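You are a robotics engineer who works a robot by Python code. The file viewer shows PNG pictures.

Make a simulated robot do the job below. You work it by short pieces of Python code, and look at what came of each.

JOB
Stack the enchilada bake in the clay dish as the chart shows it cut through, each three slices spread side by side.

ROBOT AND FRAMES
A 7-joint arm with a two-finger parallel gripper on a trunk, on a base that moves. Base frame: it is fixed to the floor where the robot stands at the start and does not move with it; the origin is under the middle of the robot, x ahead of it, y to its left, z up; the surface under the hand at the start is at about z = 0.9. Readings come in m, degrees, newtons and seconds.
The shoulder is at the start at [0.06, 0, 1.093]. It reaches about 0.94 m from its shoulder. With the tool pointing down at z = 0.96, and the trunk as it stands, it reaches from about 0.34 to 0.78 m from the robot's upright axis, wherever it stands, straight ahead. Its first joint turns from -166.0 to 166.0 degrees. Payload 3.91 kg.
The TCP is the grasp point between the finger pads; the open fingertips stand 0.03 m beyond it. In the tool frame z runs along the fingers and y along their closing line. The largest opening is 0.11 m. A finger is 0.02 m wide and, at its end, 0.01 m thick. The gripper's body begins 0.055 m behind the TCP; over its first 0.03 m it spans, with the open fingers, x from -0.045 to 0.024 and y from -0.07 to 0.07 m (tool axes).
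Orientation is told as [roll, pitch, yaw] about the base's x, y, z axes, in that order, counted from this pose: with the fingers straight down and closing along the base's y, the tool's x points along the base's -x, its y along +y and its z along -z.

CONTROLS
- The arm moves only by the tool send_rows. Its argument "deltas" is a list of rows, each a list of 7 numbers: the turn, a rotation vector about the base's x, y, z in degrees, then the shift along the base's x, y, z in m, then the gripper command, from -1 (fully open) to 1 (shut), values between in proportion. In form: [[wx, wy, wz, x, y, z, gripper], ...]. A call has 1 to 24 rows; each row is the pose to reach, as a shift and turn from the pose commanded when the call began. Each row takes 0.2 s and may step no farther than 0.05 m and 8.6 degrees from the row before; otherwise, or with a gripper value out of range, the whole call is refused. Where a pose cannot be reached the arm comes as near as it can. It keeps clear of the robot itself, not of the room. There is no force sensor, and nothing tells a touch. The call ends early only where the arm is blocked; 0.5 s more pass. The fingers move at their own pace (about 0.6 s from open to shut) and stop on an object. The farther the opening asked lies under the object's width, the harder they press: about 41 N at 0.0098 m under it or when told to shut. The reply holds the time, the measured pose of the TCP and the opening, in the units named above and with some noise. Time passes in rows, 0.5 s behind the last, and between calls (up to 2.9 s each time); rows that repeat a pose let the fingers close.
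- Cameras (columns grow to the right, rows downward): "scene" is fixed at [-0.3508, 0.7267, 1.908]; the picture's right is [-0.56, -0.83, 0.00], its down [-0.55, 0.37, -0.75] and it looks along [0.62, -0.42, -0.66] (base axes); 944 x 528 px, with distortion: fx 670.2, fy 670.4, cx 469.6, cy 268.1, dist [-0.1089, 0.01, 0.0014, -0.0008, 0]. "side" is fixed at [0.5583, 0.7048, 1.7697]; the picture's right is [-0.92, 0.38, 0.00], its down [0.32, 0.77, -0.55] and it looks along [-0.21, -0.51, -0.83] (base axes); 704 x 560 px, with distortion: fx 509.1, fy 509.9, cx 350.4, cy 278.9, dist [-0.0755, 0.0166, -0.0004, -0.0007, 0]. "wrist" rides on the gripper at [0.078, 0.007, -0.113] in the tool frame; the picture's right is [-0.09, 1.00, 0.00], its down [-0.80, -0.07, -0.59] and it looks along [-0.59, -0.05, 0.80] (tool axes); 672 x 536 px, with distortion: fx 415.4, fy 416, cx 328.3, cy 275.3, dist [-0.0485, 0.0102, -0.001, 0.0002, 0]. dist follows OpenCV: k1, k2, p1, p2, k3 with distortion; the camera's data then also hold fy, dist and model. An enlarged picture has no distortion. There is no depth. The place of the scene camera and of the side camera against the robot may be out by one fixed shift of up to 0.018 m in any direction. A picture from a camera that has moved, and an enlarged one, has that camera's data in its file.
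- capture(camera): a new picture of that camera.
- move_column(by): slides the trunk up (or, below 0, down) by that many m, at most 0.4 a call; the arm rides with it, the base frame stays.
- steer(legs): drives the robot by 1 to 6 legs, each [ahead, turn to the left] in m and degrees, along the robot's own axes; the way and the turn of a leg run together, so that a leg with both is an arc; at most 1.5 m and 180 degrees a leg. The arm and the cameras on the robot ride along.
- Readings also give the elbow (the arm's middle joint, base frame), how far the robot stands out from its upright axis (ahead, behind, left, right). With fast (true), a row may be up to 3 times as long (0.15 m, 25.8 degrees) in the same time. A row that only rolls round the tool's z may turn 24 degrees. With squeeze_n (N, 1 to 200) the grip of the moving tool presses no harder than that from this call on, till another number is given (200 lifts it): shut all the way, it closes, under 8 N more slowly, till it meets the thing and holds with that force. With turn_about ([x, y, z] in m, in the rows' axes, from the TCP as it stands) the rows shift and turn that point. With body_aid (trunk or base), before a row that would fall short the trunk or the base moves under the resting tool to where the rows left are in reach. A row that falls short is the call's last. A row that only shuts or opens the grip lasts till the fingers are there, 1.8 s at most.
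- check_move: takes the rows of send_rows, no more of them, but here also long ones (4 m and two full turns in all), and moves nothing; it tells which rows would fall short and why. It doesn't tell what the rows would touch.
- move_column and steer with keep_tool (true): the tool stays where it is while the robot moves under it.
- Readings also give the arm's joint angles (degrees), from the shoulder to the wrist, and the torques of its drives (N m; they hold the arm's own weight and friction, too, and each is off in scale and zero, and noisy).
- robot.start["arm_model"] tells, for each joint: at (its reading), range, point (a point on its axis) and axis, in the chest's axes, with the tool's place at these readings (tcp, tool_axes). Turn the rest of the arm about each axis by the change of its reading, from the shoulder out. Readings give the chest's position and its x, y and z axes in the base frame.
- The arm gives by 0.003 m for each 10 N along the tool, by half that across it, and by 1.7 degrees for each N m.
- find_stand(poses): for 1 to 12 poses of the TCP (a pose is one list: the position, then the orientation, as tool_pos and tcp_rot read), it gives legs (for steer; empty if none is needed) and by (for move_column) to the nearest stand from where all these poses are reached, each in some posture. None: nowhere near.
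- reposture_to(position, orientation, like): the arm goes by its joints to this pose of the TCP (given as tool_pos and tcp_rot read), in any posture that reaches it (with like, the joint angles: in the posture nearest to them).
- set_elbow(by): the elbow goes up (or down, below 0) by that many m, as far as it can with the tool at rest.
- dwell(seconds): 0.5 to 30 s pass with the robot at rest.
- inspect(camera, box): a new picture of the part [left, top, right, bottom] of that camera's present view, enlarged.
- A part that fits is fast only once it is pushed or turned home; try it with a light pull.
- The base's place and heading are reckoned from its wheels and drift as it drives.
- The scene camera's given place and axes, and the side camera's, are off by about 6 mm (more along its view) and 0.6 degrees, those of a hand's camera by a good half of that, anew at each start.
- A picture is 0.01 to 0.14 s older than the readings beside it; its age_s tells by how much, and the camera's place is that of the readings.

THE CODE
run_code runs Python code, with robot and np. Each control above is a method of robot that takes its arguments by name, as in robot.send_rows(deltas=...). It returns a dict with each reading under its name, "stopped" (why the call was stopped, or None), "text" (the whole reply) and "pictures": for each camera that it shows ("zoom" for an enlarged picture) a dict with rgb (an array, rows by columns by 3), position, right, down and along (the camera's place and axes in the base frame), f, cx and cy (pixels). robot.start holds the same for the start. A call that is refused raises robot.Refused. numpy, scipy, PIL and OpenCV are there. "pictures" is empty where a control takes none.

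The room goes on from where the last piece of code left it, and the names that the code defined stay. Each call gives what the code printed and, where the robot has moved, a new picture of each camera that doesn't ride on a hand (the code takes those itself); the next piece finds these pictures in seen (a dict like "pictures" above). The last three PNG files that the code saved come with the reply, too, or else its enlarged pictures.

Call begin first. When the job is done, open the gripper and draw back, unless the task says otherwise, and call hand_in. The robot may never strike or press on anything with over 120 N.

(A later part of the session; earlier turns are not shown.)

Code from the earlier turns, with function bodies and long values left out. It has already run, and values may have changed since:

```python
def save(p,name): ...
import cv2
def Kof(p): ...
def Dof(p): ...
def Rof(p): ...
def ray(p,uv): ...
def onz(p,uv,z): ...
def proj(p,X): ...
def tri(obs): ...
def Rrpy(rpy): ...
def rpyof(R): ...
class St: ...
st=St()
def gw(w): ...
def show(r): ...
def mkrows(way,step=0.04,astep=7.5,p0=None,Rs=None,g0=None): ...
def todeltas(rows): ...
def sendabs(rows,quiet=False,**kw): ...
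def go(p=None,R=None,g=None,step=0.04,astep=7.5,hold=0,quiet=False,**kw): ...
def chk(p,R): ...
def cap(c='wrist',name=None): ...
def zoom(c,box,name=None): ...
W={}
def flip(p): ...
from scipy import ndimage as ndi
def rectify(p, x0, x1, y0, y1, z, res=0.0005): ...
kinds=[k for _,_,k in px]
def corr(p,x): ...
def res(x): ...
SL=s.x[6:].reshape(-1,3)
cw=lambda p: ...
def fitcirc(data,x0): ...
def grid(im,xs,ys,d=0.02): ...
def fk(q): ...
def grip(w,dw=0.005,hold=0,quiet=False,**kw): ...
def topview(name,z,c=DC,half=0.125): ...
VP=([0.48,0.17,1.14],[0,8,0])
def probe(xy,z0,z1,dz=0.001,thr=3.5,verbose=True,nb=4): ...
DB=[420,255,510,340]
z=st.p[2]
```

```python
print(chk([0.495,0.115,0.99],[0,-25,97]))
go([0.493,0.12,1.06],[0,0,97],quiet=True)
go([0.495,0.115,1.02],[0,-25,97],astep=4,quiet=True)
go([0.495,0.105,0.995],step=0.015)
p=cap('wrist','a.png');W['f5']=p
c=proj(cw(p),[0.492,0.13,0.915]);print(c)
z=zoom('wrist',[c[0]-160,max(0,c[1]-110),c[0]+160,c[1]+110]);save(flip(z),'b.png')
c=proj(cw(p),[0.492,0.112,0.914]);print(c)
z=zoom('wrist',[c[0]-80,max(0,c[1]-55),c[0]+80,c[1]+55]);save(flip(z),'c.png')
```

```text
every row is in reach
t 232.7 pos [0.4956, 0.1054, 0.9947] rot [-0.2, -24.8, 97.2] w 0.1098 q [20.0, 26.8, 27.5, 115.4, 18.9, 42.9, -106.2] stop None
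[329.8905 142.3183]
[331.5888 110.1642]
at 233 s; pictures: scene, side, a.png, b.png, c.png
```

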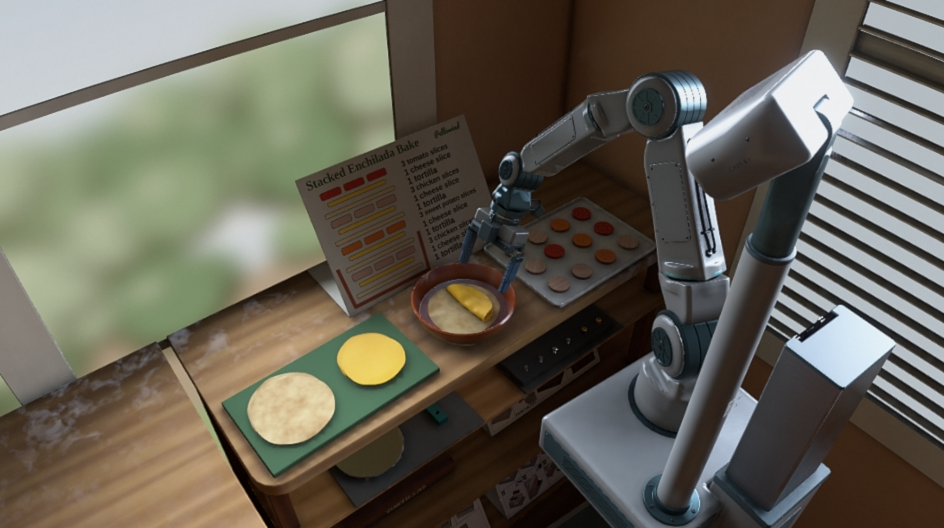

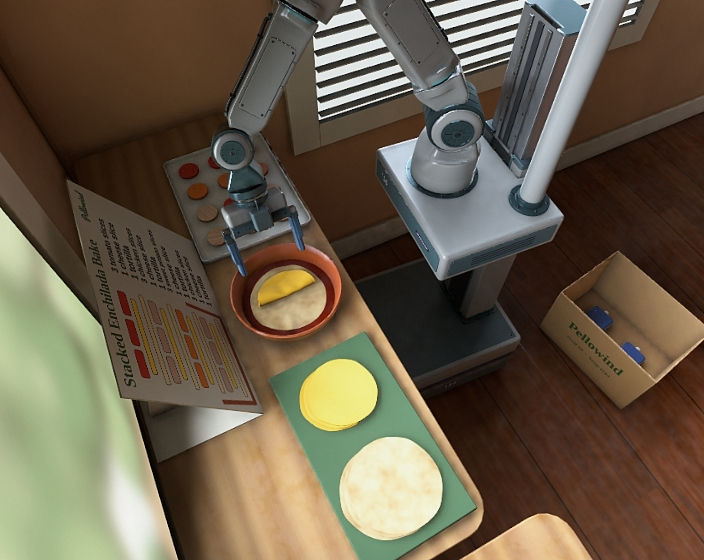

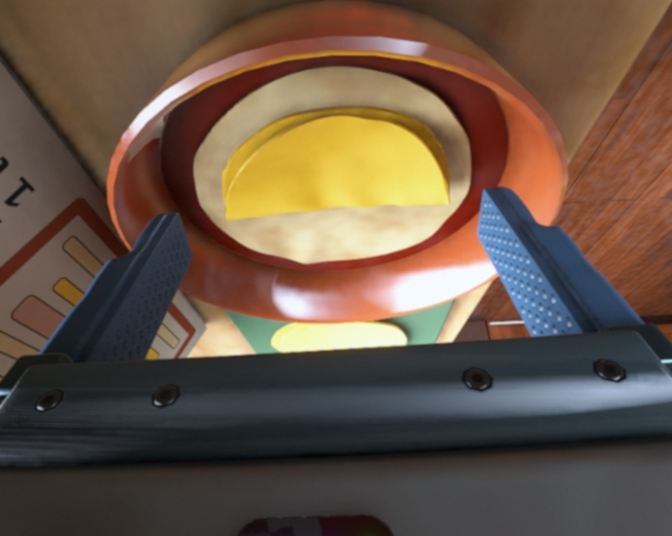

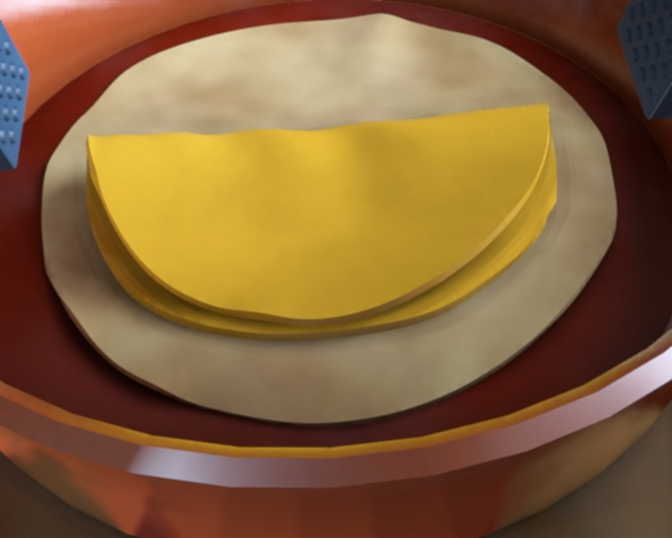

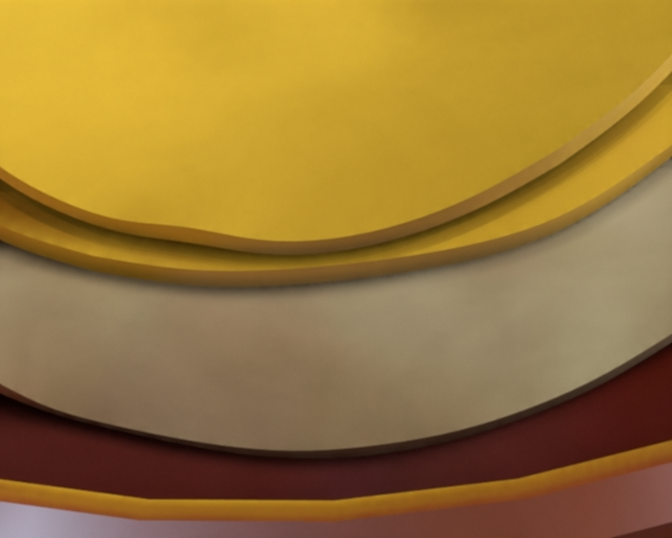

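```python
go([0.495,0.12,1.05],step=0.03,quiet=True)
go([0.4935,0.139,1.05],[0,0,97],astep=5,quiet=True)
go([0.4935,0.139,1.03],[0,0,7],g=gw(0.070),quiet=True)
go([0.4935,0.139,0.97],step=0.02,quiet=True)
go([0.4935,0.139,0.9435],step=0.005,hold=1)
cap('wrist','a.png')
n7=np.array([-np.sin(np.radians(7)),np.cos(np.radians(7)),0])
def grip_shift(w,shift,n,**kw):
    w0=(1-st.g)/2*0.11;p0=st.p.copy()
    rows=[(p0+np.array(shift)*i/n,st.R.copy(),gw(w0+(w-w0)*i/n)) for i in range(1,n+1)]
    r=sendabs(rows,**kw);print('  tq',r['joint torques']);return r
grip(0.060,dw=0.003)
grip_shift(0.048,n7*0.006,3)
cap('wrist','c.png');zoom('scene',DB,'b.png')
```

```text
t 240.7 pos [0.4937, 0.1393, 0.9426] rot [-0.1, 0.2, 7.1] w 0.0695 q [-16.1, 29.0, 2.1, 114.5, -1.9, 36.8, 12.4] stop None
t 241.9 pos [0.4937, 0.1388, 0.9436] rot [0.0, 0.1, 7.1] w 0.0596 q [-16.0, 29.1, 2.2, 114.5, -1.7, 36.5, 12.2] stop None
  tq [-0.89, -15.95, 0.14, -5.45, -0.06, 0.08, 0.1]
t 242.8 pos [0.4926, 0.1444, 0.9425] rot [0.0, 0.1, 7.1] w 0.0478 q [-16.7, 29.2, 2.2, 114.4, -1.8, 36.6, 12.9] stop None
  tq [-0.98, -15.81, 0.4, -5.6, 0.05, 0.04, 0.09]
at 243 s; pictures: scene, side, a.png, c.png, b.png
```

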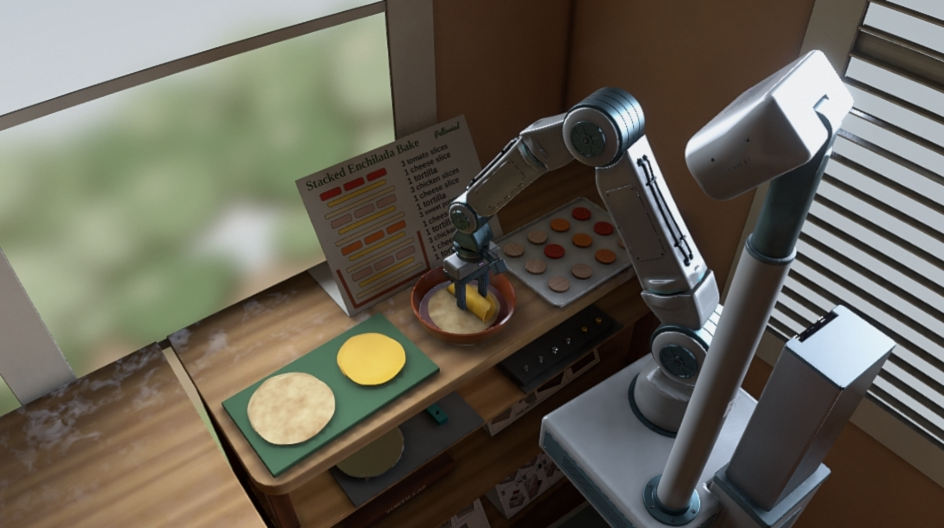

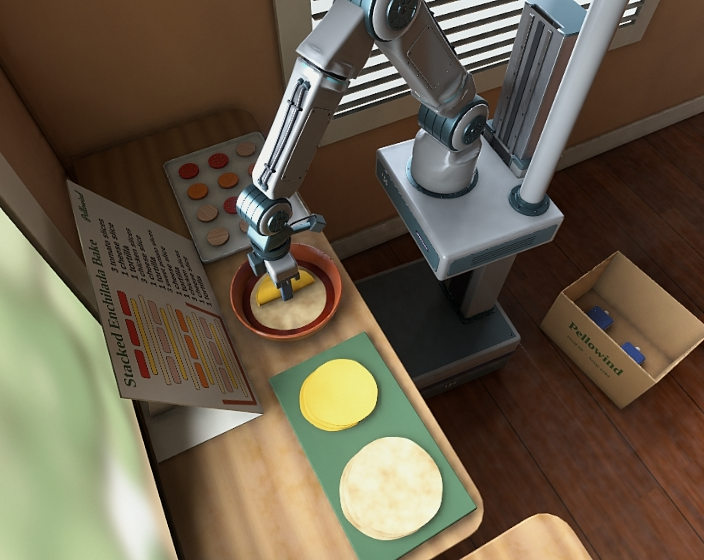

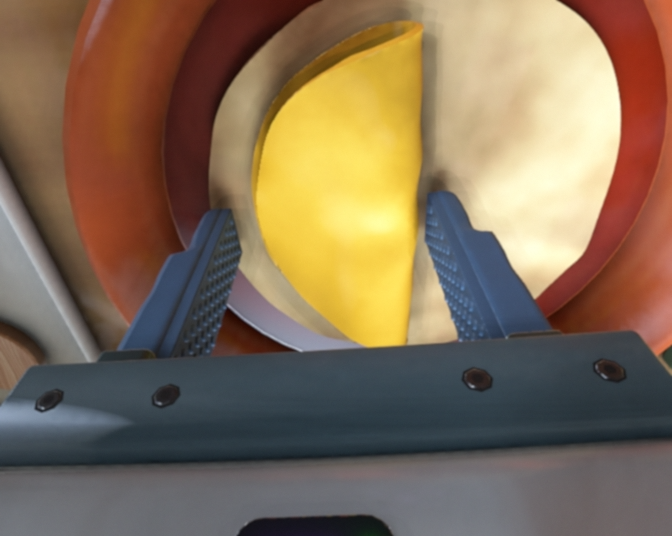

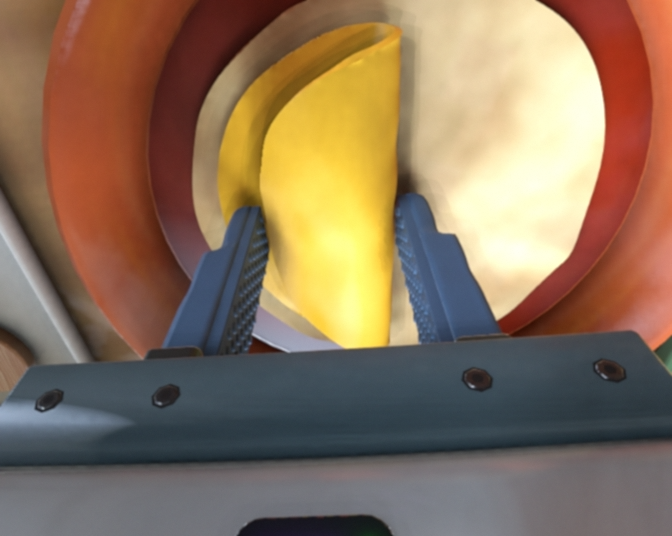

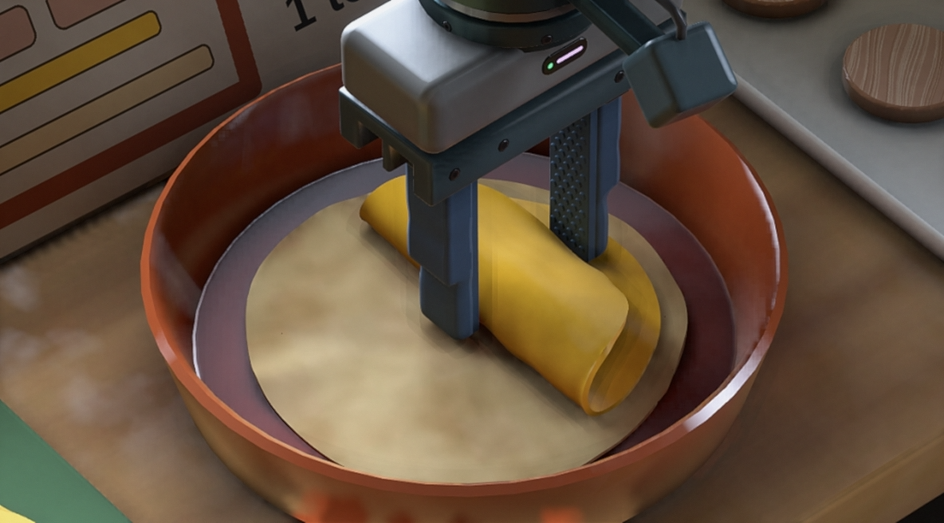

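```python
grip_shift(0.072,n7*0.013,4)
zoom('scene',DB,'a.png')
go(st.p+n7*0.018,step=0.003)
cap('wrist','c.png');zoom('scene',DB,'b.png')
```

```text
t 244.1 pos [0.4913, 0.1578, 0.9433] rot [-0.1, 0.1, 7.1] w 0.0715 q [-18.4, 29.5, 2.2, 113.8, -1.9, 36.9, 14.7] stop None
  tq [-0.91, -15.84, 0.39, -5.82, 0.03, 0.09, 0.05]
t 245.6 pos [0.4878, 0.1758, 0.943] rot [-0.1, 0.1, 7.1] w 0.0715 q [-20.5, 29.9, 2.3, 113.0, -2.0, 37.2, 16.9] stop None
at 246 s; pictures: scene, side, a.png, c.png, b.png
```

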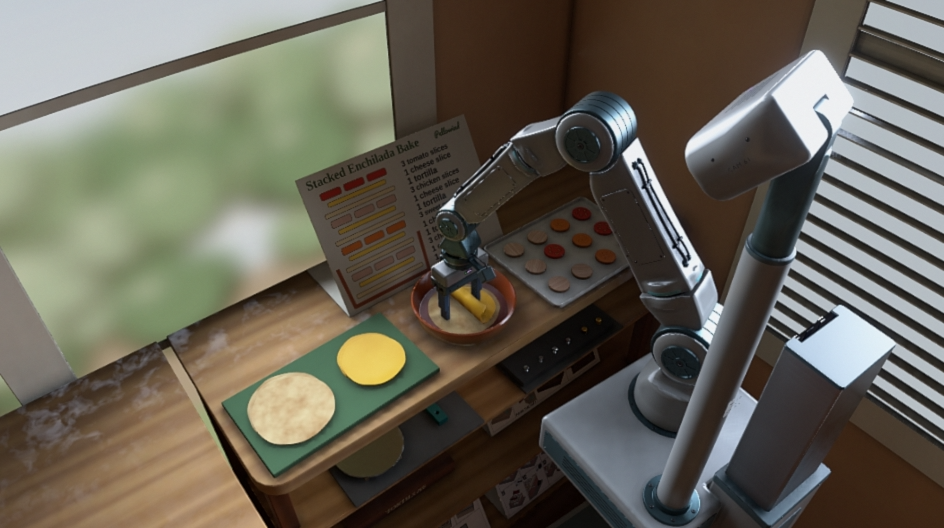

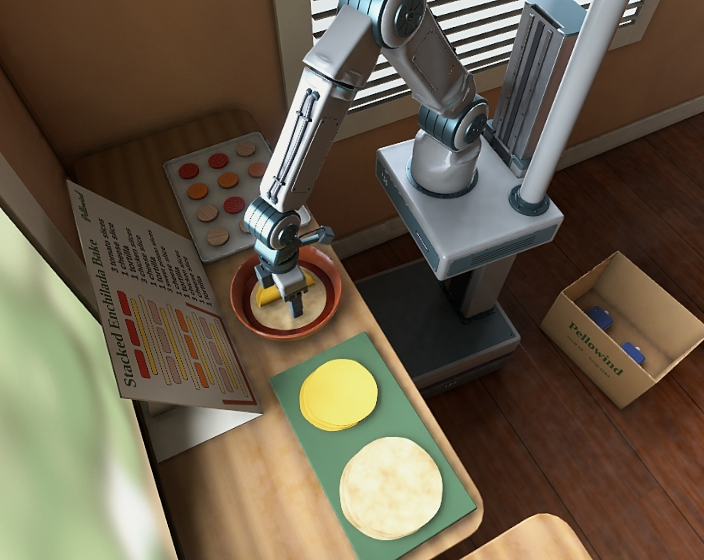

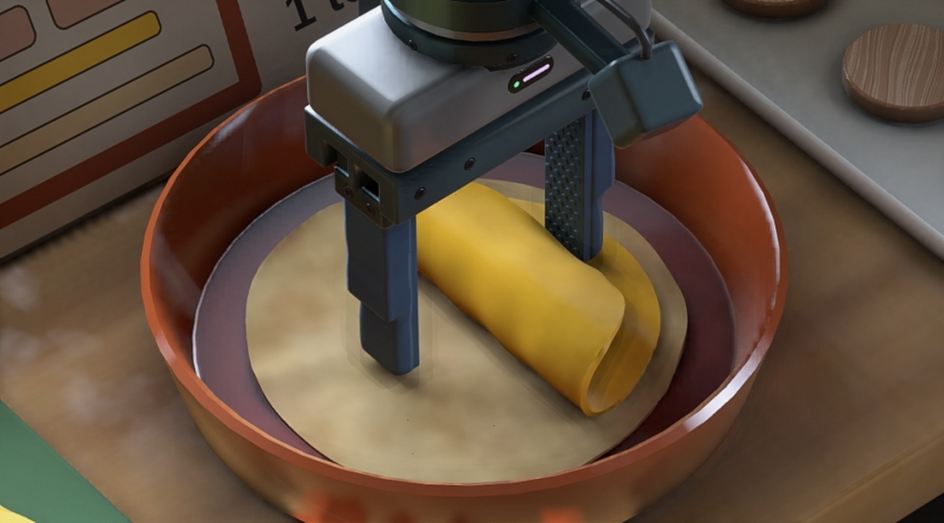

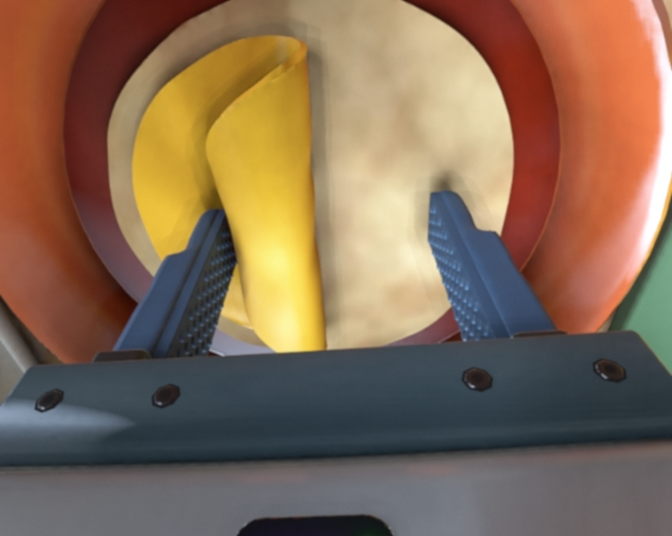

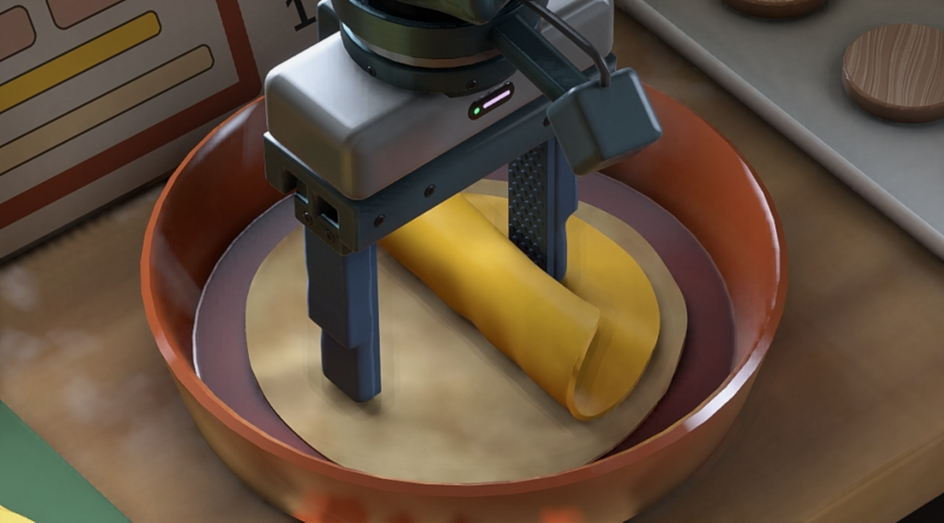

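```python
go(st.p+n7*0.004+[0,0,0.010],step=0.003)
zoom('scene',DB,'a.png')
go(st.p+n7*0.008+[0,0,0.008],step=0.003)
cap('wrist','c.png');zoom('scene',DB,'b.png')
```

```text
t 246.8 pos [0.4887, 0.1801, 0.9532] rot [-0.1, 0.1, 7.1] w 0.0715 q [-20.9, 28.9, 2.4, 112.4, -1.9, 38.8, 17.3] stop None
t 248.0 pos [0.4883, 0.1889, 0.961] rot [-0.1, 0.1, 7.1] w 0.0715 q [-21.7, 28.4, 2.5, 111.6, -1.9, 40.2, 18.2] stop None
at 248 s; pictures: scene, side, a.png, c.png, b.png
```

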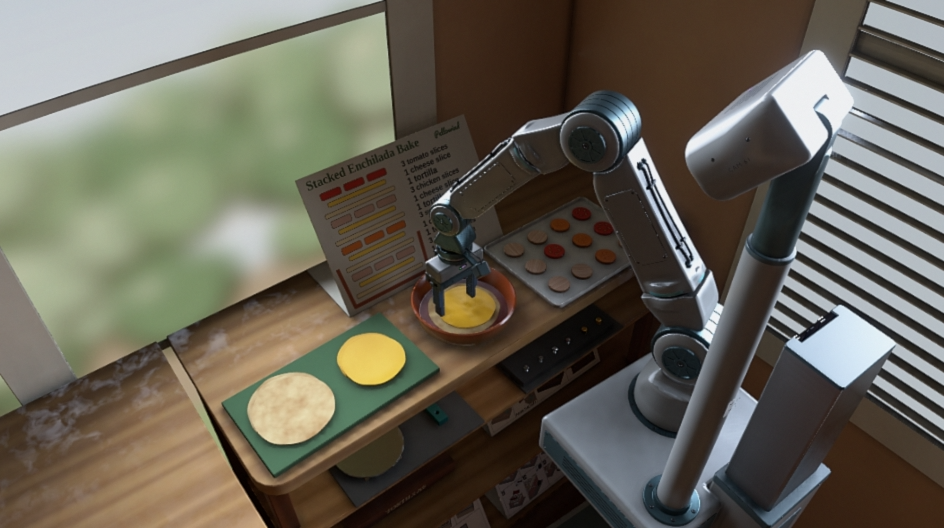

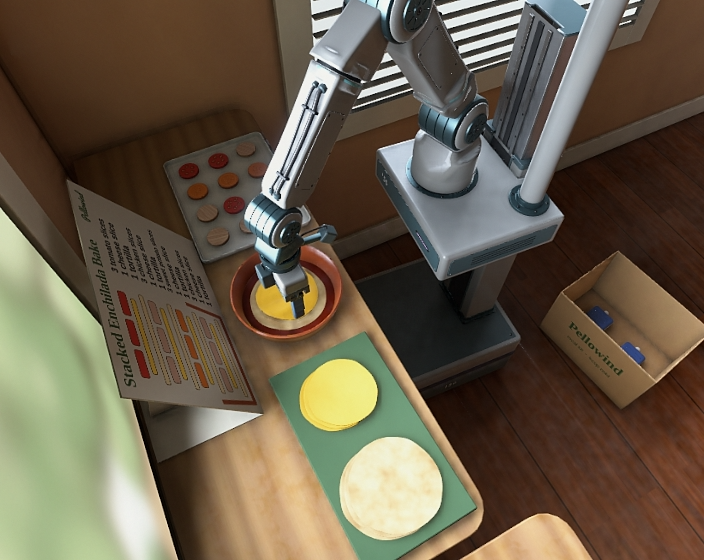

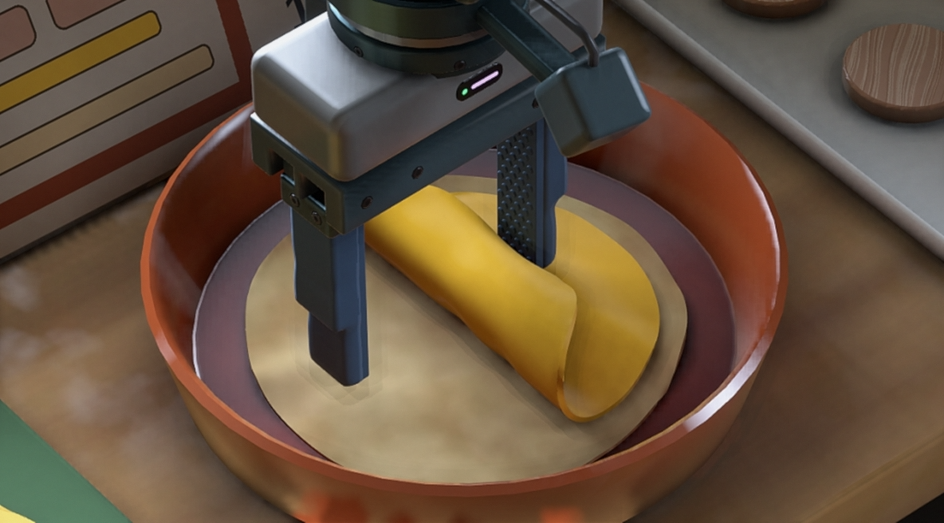

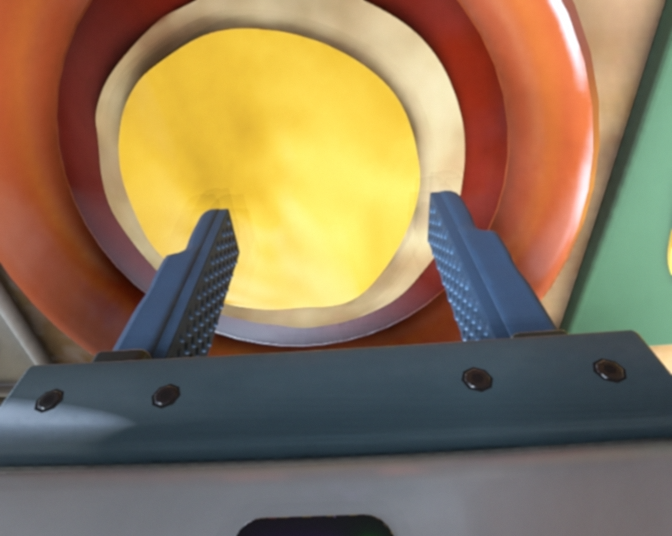

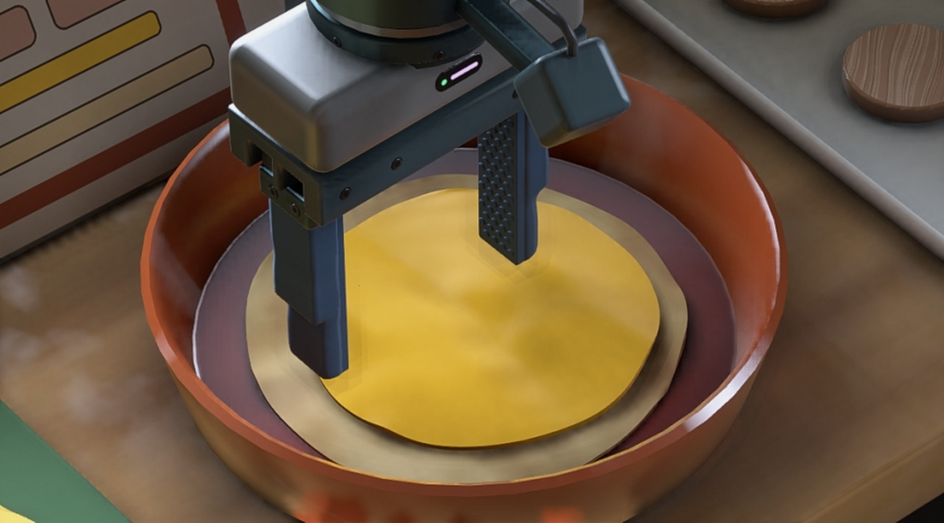

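```python
go([0.488,0.185,1.03],step=0.02,quiet=True)
go(*VP,g=-1)
W['L2']=topview('a.png',0.9125)
zoom('scene',DB,'b.png');zoom('side',[230,240,345,340],'c.png')
```

```text
t 251.0 pos [0.4783, 0.1713, 1.1387] rot [0.0, 8.1, -0.2] w 0.1097 q [-19.2, 16.2, 2.1, 97.5, 2.5, 73.9, 20.5] stop None
at 251 s; pictures: scene, side, a.png, b.png, c.png
```

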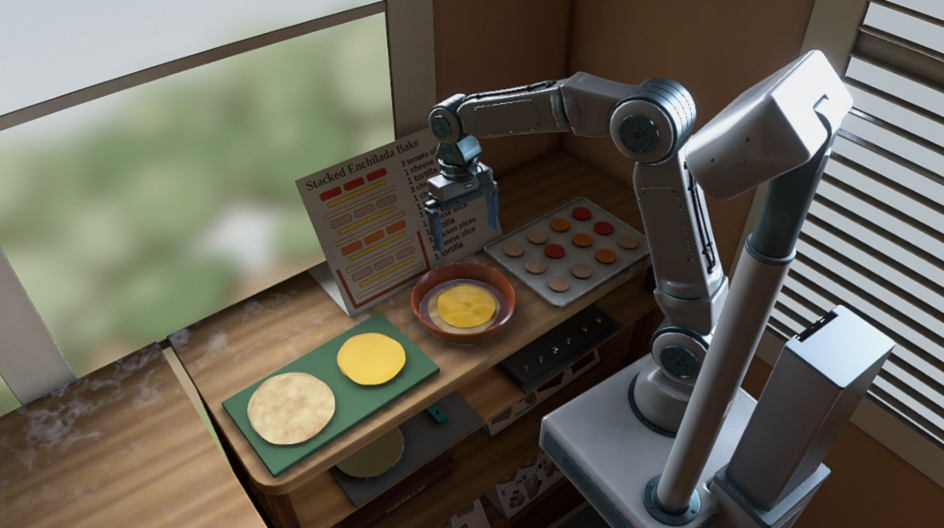

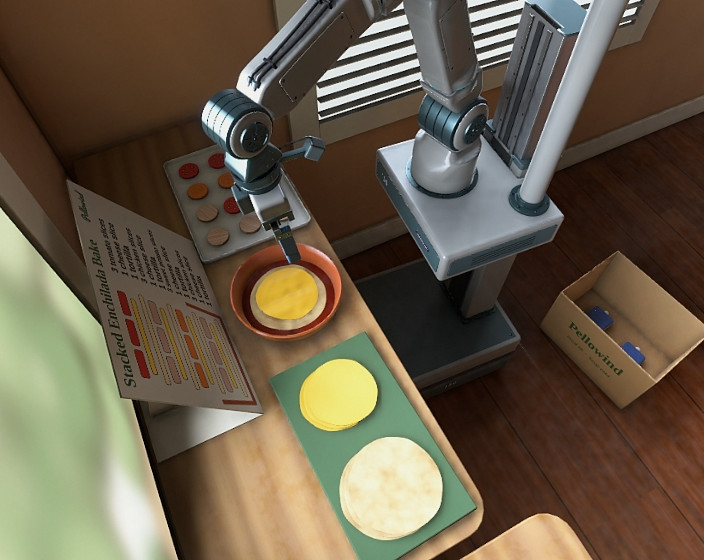

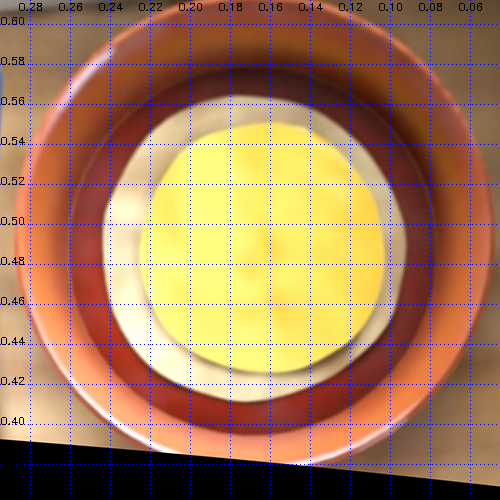

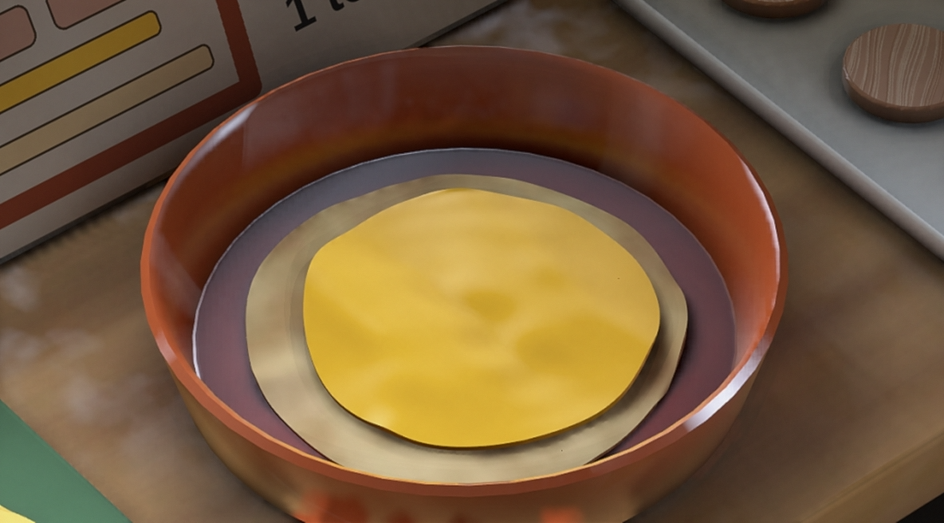

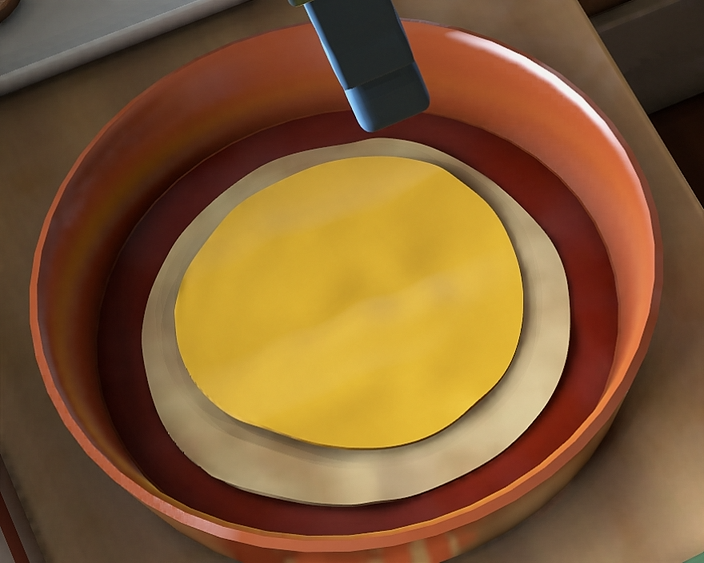

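```python
def findslice(p,xy,z=0.908,name=None):
    a,xs,ys=rectify(cw(p),xy[0]-0.04,xy[0]+0.04,xy[1]-0.04,xy[1]+0.04,z,res=0.00025)
    im=cv2.GaussianBlur(a,(0,0),1.5).astype(float)
    m=((im[...,0]-im[...,2])/(im.sum(2)+1)>0.06)&((im[...,0]-im[...,1])/(im.sum(2)+1)>0.035)
    m=ndi.binary_fill_holes(ndi.binary_opening(m,iterations=3));lab,n=ndi.label(m)
    mm=lab==lab[160,160];i,j=np.nonzero(mm)
    c=np.array([xs[i].mean(),ys[j].mean()]);d=2*np.sqrt(mm.sum()/np.pi)*0.00025
    if name: save(grid(a,xs,ys,0.01),name)
    return c,d
s=SL[3][:2]
go([s[0],s[1]+0.03,1.08],[0,0,30],quiet=True)
go([*s,1.0],[0,0,50],g=gw(0.066))
p=cap('wrist','a.png');c,d=findslice(p,s,name='b.png');print(s,c,d)
go([*c,0.955],step=0.015)
p=cap('wrist','c.png');c2,d=findslice(p,c);print(c2,d)
```

```text
t 253.6 pos [0.4333, -0.0439, 1.0007] rot [-0.1, -0.2, 50.0] w 0.0666 q [3.8, 13.5, -3.2, 127.5, 1.3, 38.9, -58.0] stop None
[ 0.4325 -0.0424] [ 0.4343 -0.0421] 0.05046422737359027
t 255.0 pos [0.4339, -0.0422, 0.9543] rot [0.0, -0.2, 50.0] w 0.0666 q [2.2, 19.5, -4.8, 129.2, 3.2, 31.3, -59.5] stop None
[ 0.4336 -0.0409] 0.05173652320092158
at 255 s; pictures: scene, side, a.png, b.png, c.png
```

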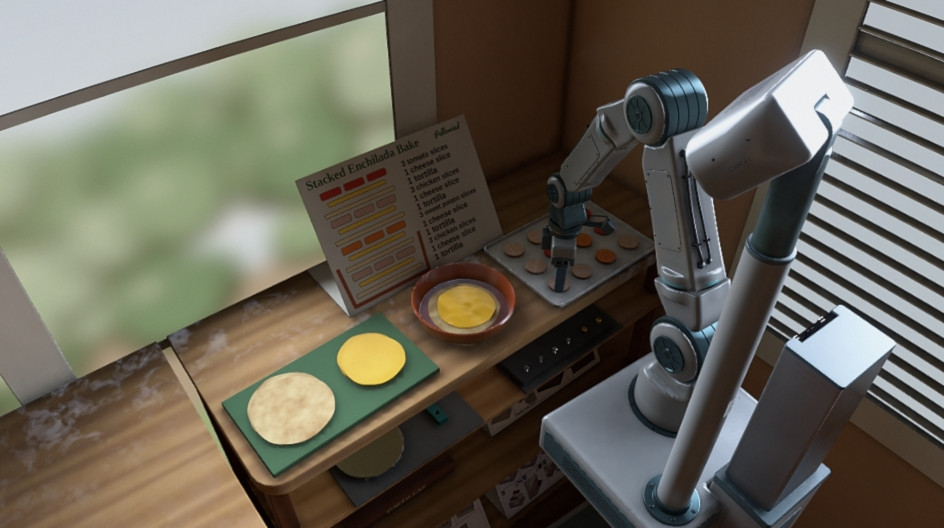

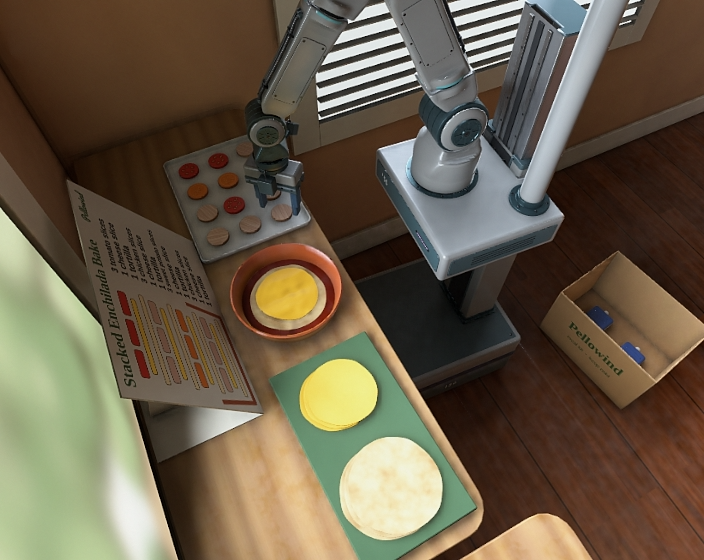

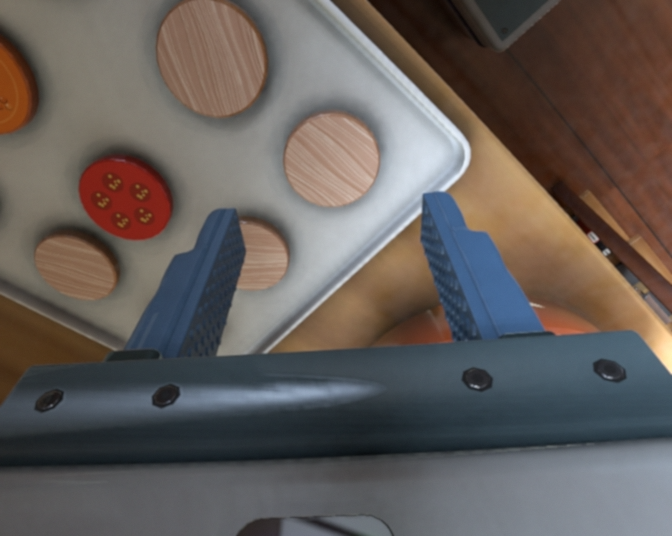

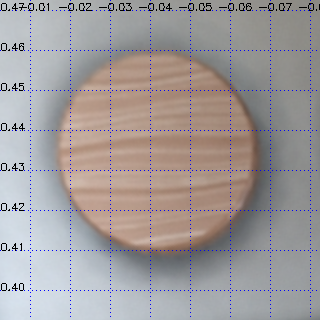

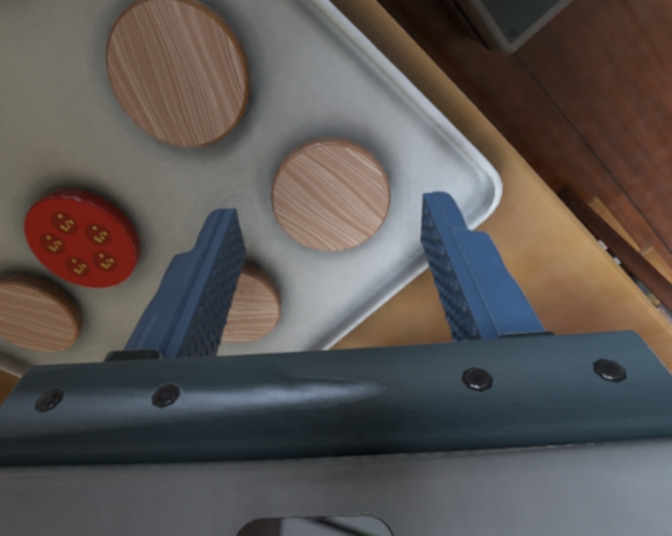

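```python
c=(c+c2)/2
go([*c,0.946],step=0.005,quiet=True)
o=probe(c,0.944,0.928,thr=2.5)
zoom('scene',[525,250,600,310],'a.png');cap('wrist','c.png')
```

```text
0.9440 0.7mm -0.0N | 0.9430 -0.5mm -0.1N | 0.9420 -0.6mm 0.1N | 0.9410 -1.3mm -0.2N | 0.9400 -0.5mm 0.5N | 0.9390 -1.2mm 0.2N | 0.9380 -0.2mm -0.7N | 0.9370 -0.1mm -0.4N | 0.9360 -1.9mm 1.0N | 0.9350 -0.8mm 0.2N | 0.9340 -0.4mm 0.2N | 0.9330 0.6mm 3.3N
at 261 s; pictures: scene, side, a.png, c.png
```

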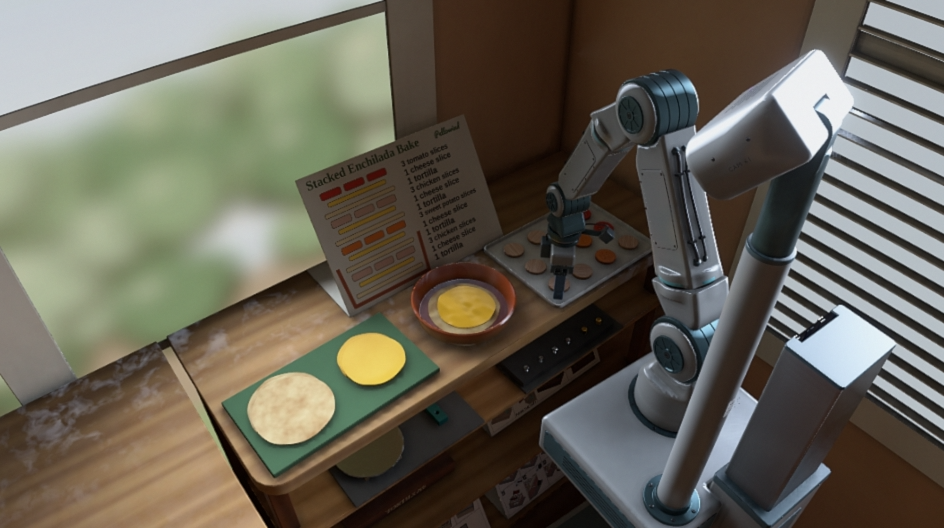

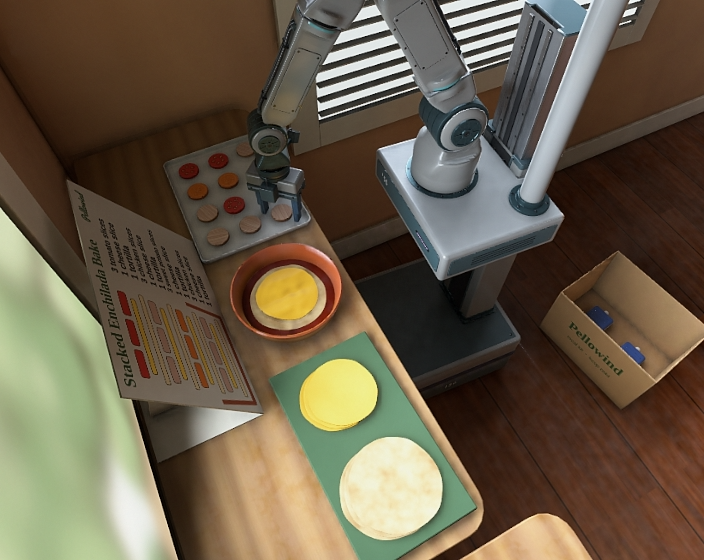

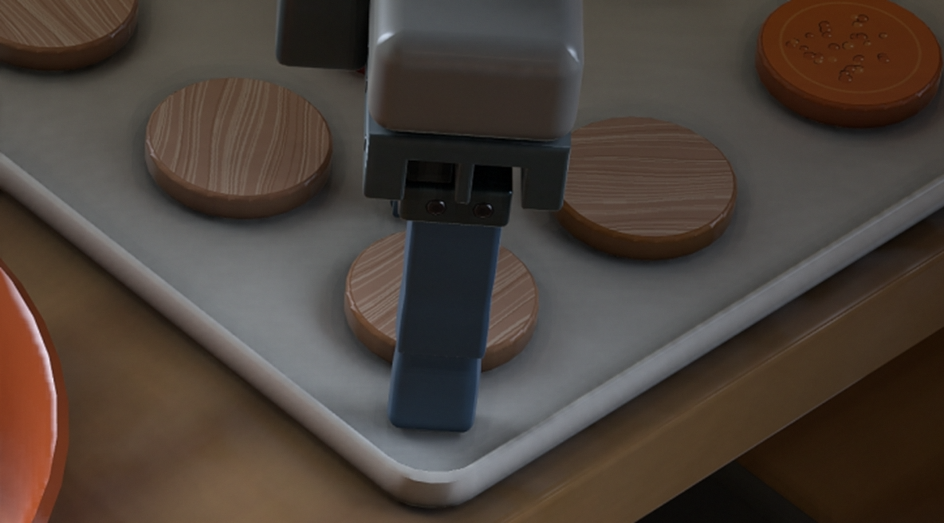

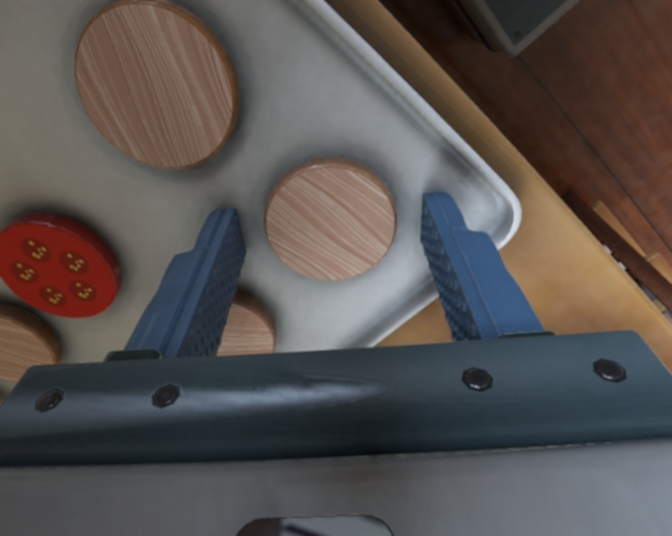

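```python
go([*c,0.9356],quiet=True)
grip(0.052,dw=0.005,quiet=True)
r=go(g=1,hold=3,squeeze_n=6)
go([*c,0.95],step=0.005)
go([*c,1.0],step=0.02)
cap('wrist','c.png');zoom('scene',[515,225,610,300],'a.png')
```

```text
t 264.9 pos [0.4351, -0.041, 0.9343] rot [0.0, -0.2, 50.0] w 0.0445 q [2.5, 22.1, -4.3, 129.8, 3.5, 28.1, -59.6] stop None
t 265.9 pos [0.4327, -0.0419, 0.9494] rot [-0.1, -0.2, 50.0] w 0.0441 q [2.3, 20.2, -4.5, 129.5, 3.2, 30.3, -59.3] stop None
t 266.9 pos [0.4343, -0.0405, 0.9989] rot [0.0, -0.1, 50.0] w 0.0441 q [1.8, 14.0, -4.9, 127.4, 1.9, 38.6, -58.1] stop None
at 267 s; pictures: scene, side, c.png, a.png
```

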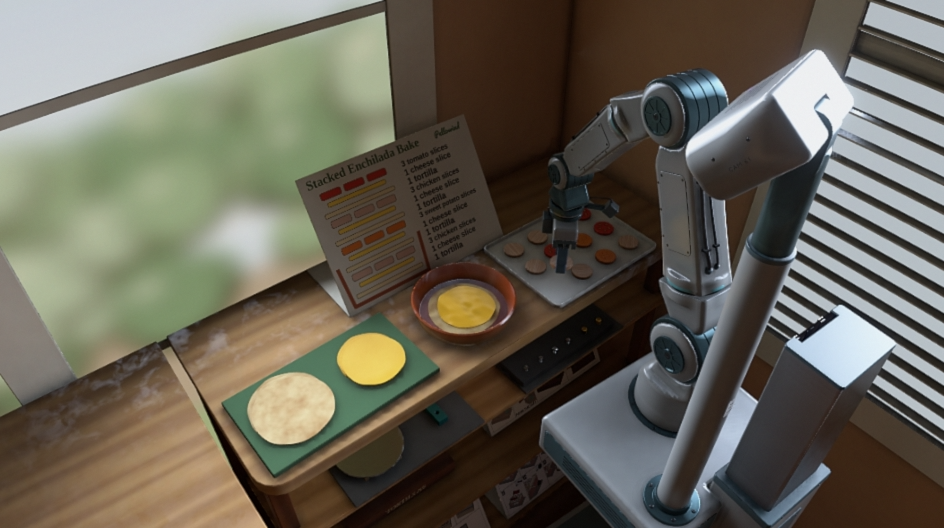

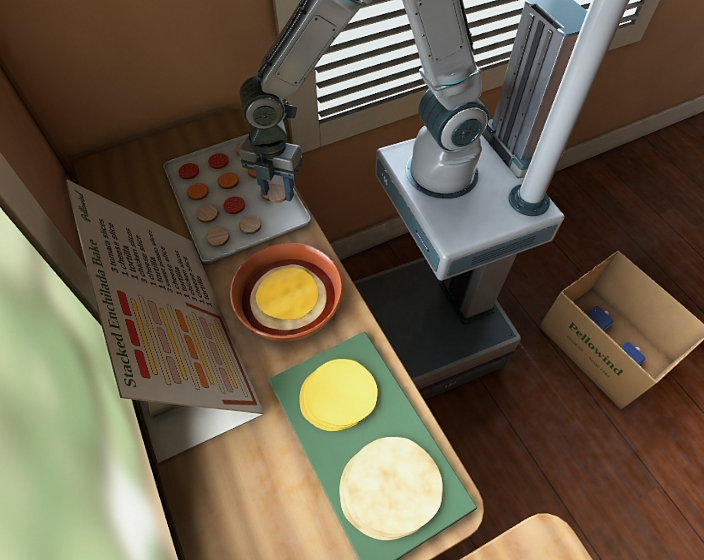

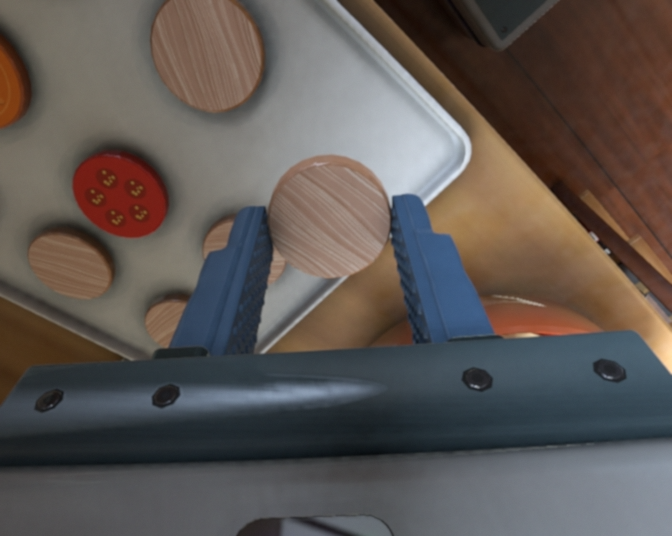

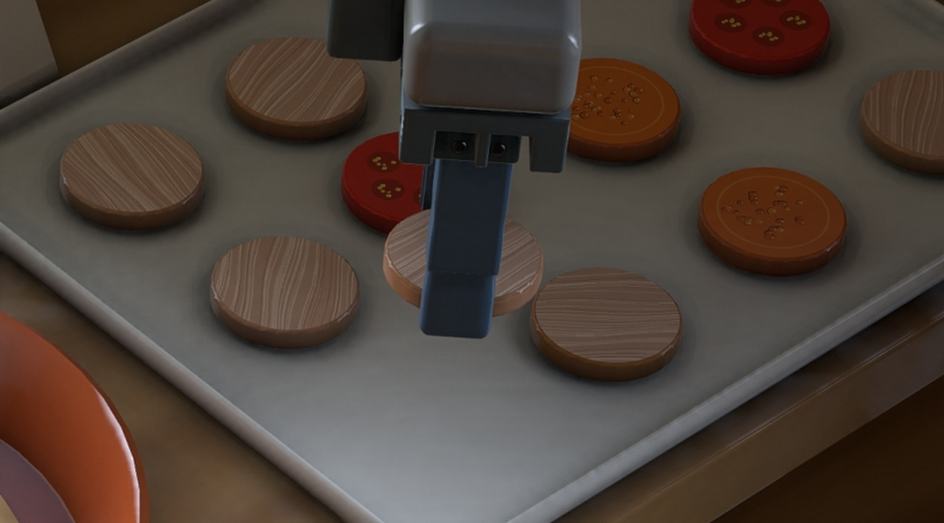

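```python
RC=np.array([0.4885,0.167]);RR=0.031
def ringpt(th,rr=None): return RC+(RR if rr is None else rr)*np.array([np.cos(np.radians(th)),np.sin(np.radians(th))])
def place_slice(th,yaw,ztop,w):
    t=ringpt(th)
    go([st.p[0],st.p[1],1.025],step=0.03,quiet=True)
    go([*t,1.025],[0,0,yaw],step=0.03,quiet=True)
    zt=ztop+0.0316
    go([*t,zt+0.015],step=0.02,quiet=True)
    r0=go([*t,zt+0.005],step=0.005,quiet=True)
    r=go([*t,zt],step=0.0025,hold=1);print('  tq',r0['joint torques'],r['joint torques'])
    go(g=gw(w+0.008),hold=1,quiet=True)
    go([*t,zt+0.015],step=0.005,quiet=True)
    go([*t,1.025],step=0.03,quiet=True)
place_slice(66,66,0.9130,0.0441)
cap('wrist','c.png');zoom('scene',DB,'a.png')
```

```text
t 273.0 pos [0.501, 0.1951, 0.9436] rot [-0.1, 0.1, 65.9] w 0.0441 q [-20.6, 31.7, 4.3, 109.2, -3.7, 39.1, -38.7] stop None
  tq [-1.07, -16.28, 0.41, -5.62, -0.12, 0.05, 0.09] [-1.11, -17.13, 0.3, -6.34, 0.05, 0.12, -0.01]
at 276 s; pictures: scene, side, c.png, a.png
```

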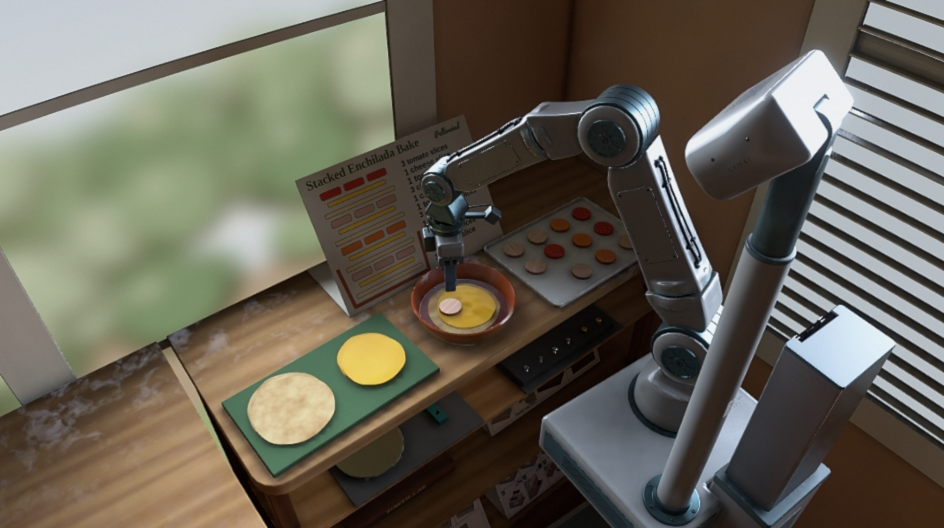

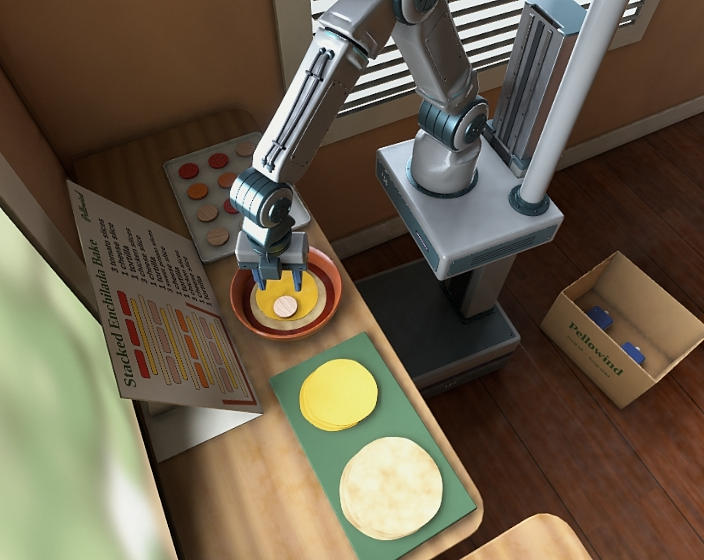

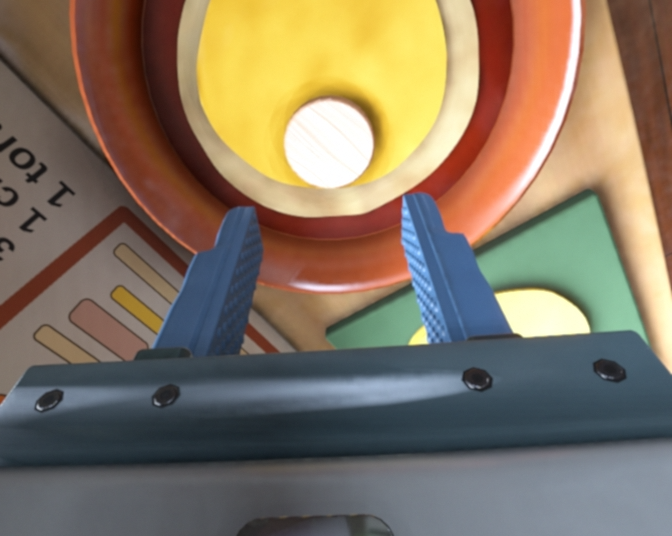

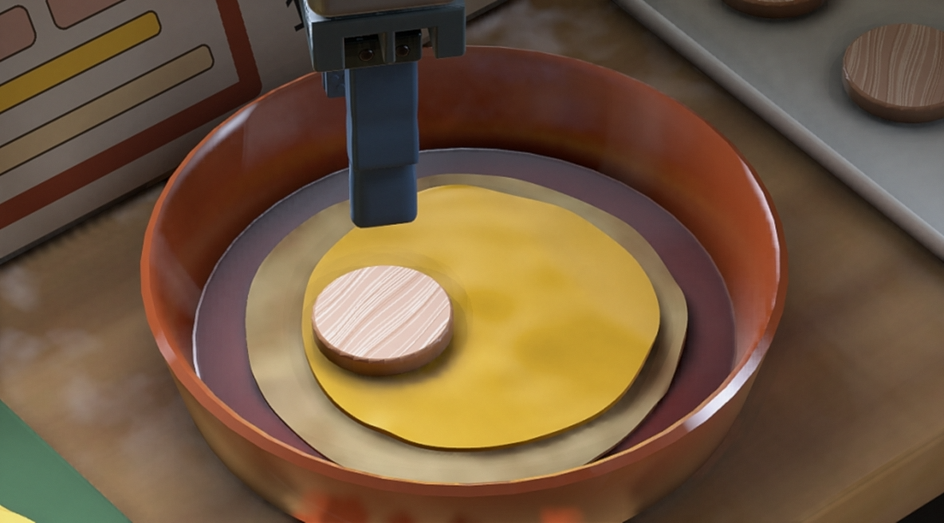

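```python
def pick_slice(i,yaw,w0=0.064):
    s=SL[i][:2]
    if st.p[2]<1.02: go([st.p[0],st.p[1],1.025],quiet=True)
    go([*s,1.025],[0,0,yaw],g=gw(w0),quiet=True)
    go([*s,0.985],step=0.02,hold=1,quiet=True)
    p=cap('wrist');c,d=findslice(p,s,z=0.912);print('slice',i,kinds[i],s,c,d)
    assert np.linalg.norm(c-s)<0.008 and 0.042<d<0.056
    go([*c,0.95],step=0.015,quiet=True)
    go([*c,0.9358],step=0.005,hold=1,quiet=True)
    grip(round(d,3)+0.005,dw=0.004,quiet=True)
    r=go(g=1,hold=3,squeeze_n=6,quiet=True)
    go([*c,0.95],step=0.005,quiet=True)
    r=go([*c,1.0],step=0.02)
    w=r['grip_width'];assert 0.04<w<0.055
    return w
w=pick_slice(7,-40);cap('wrist','b.png')
place_slice(-54,-54,0.9130,w)
cap('wrist','c.png');zoom('scene',DB,'a.png')
```

```text
slice 7 ch [ 0.5064 -0.0371] [ 0.5061 -0.0383] 0.050904628531703223
t 287.6 pos [0.5079, -0.0374, 0.9998] rot [-0.2, -0.1, -40.0] w 0.0449 q [-12.8, 23.5, -21.3, 113.9, 11.6, 44.8, 24.9] stop None
t 293.3 pos [0.5076, 0.141, 0.9442] rot [0.0, -0.2, -53.9] w 0.0449 q [-31.5, 31.4, -17.2, 111.9, 14.0, 38.6, 59.6] stop None
  tq [-0.87, -15.65, -1.17, -5.48, -0.04, 0.04, 0.05] [-0.9, -16.15, -1.47, -6.08, -0.08, 0.17, 0.09]
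at 297 s; pictures: scene, side, b.png, c.png, a.png
```

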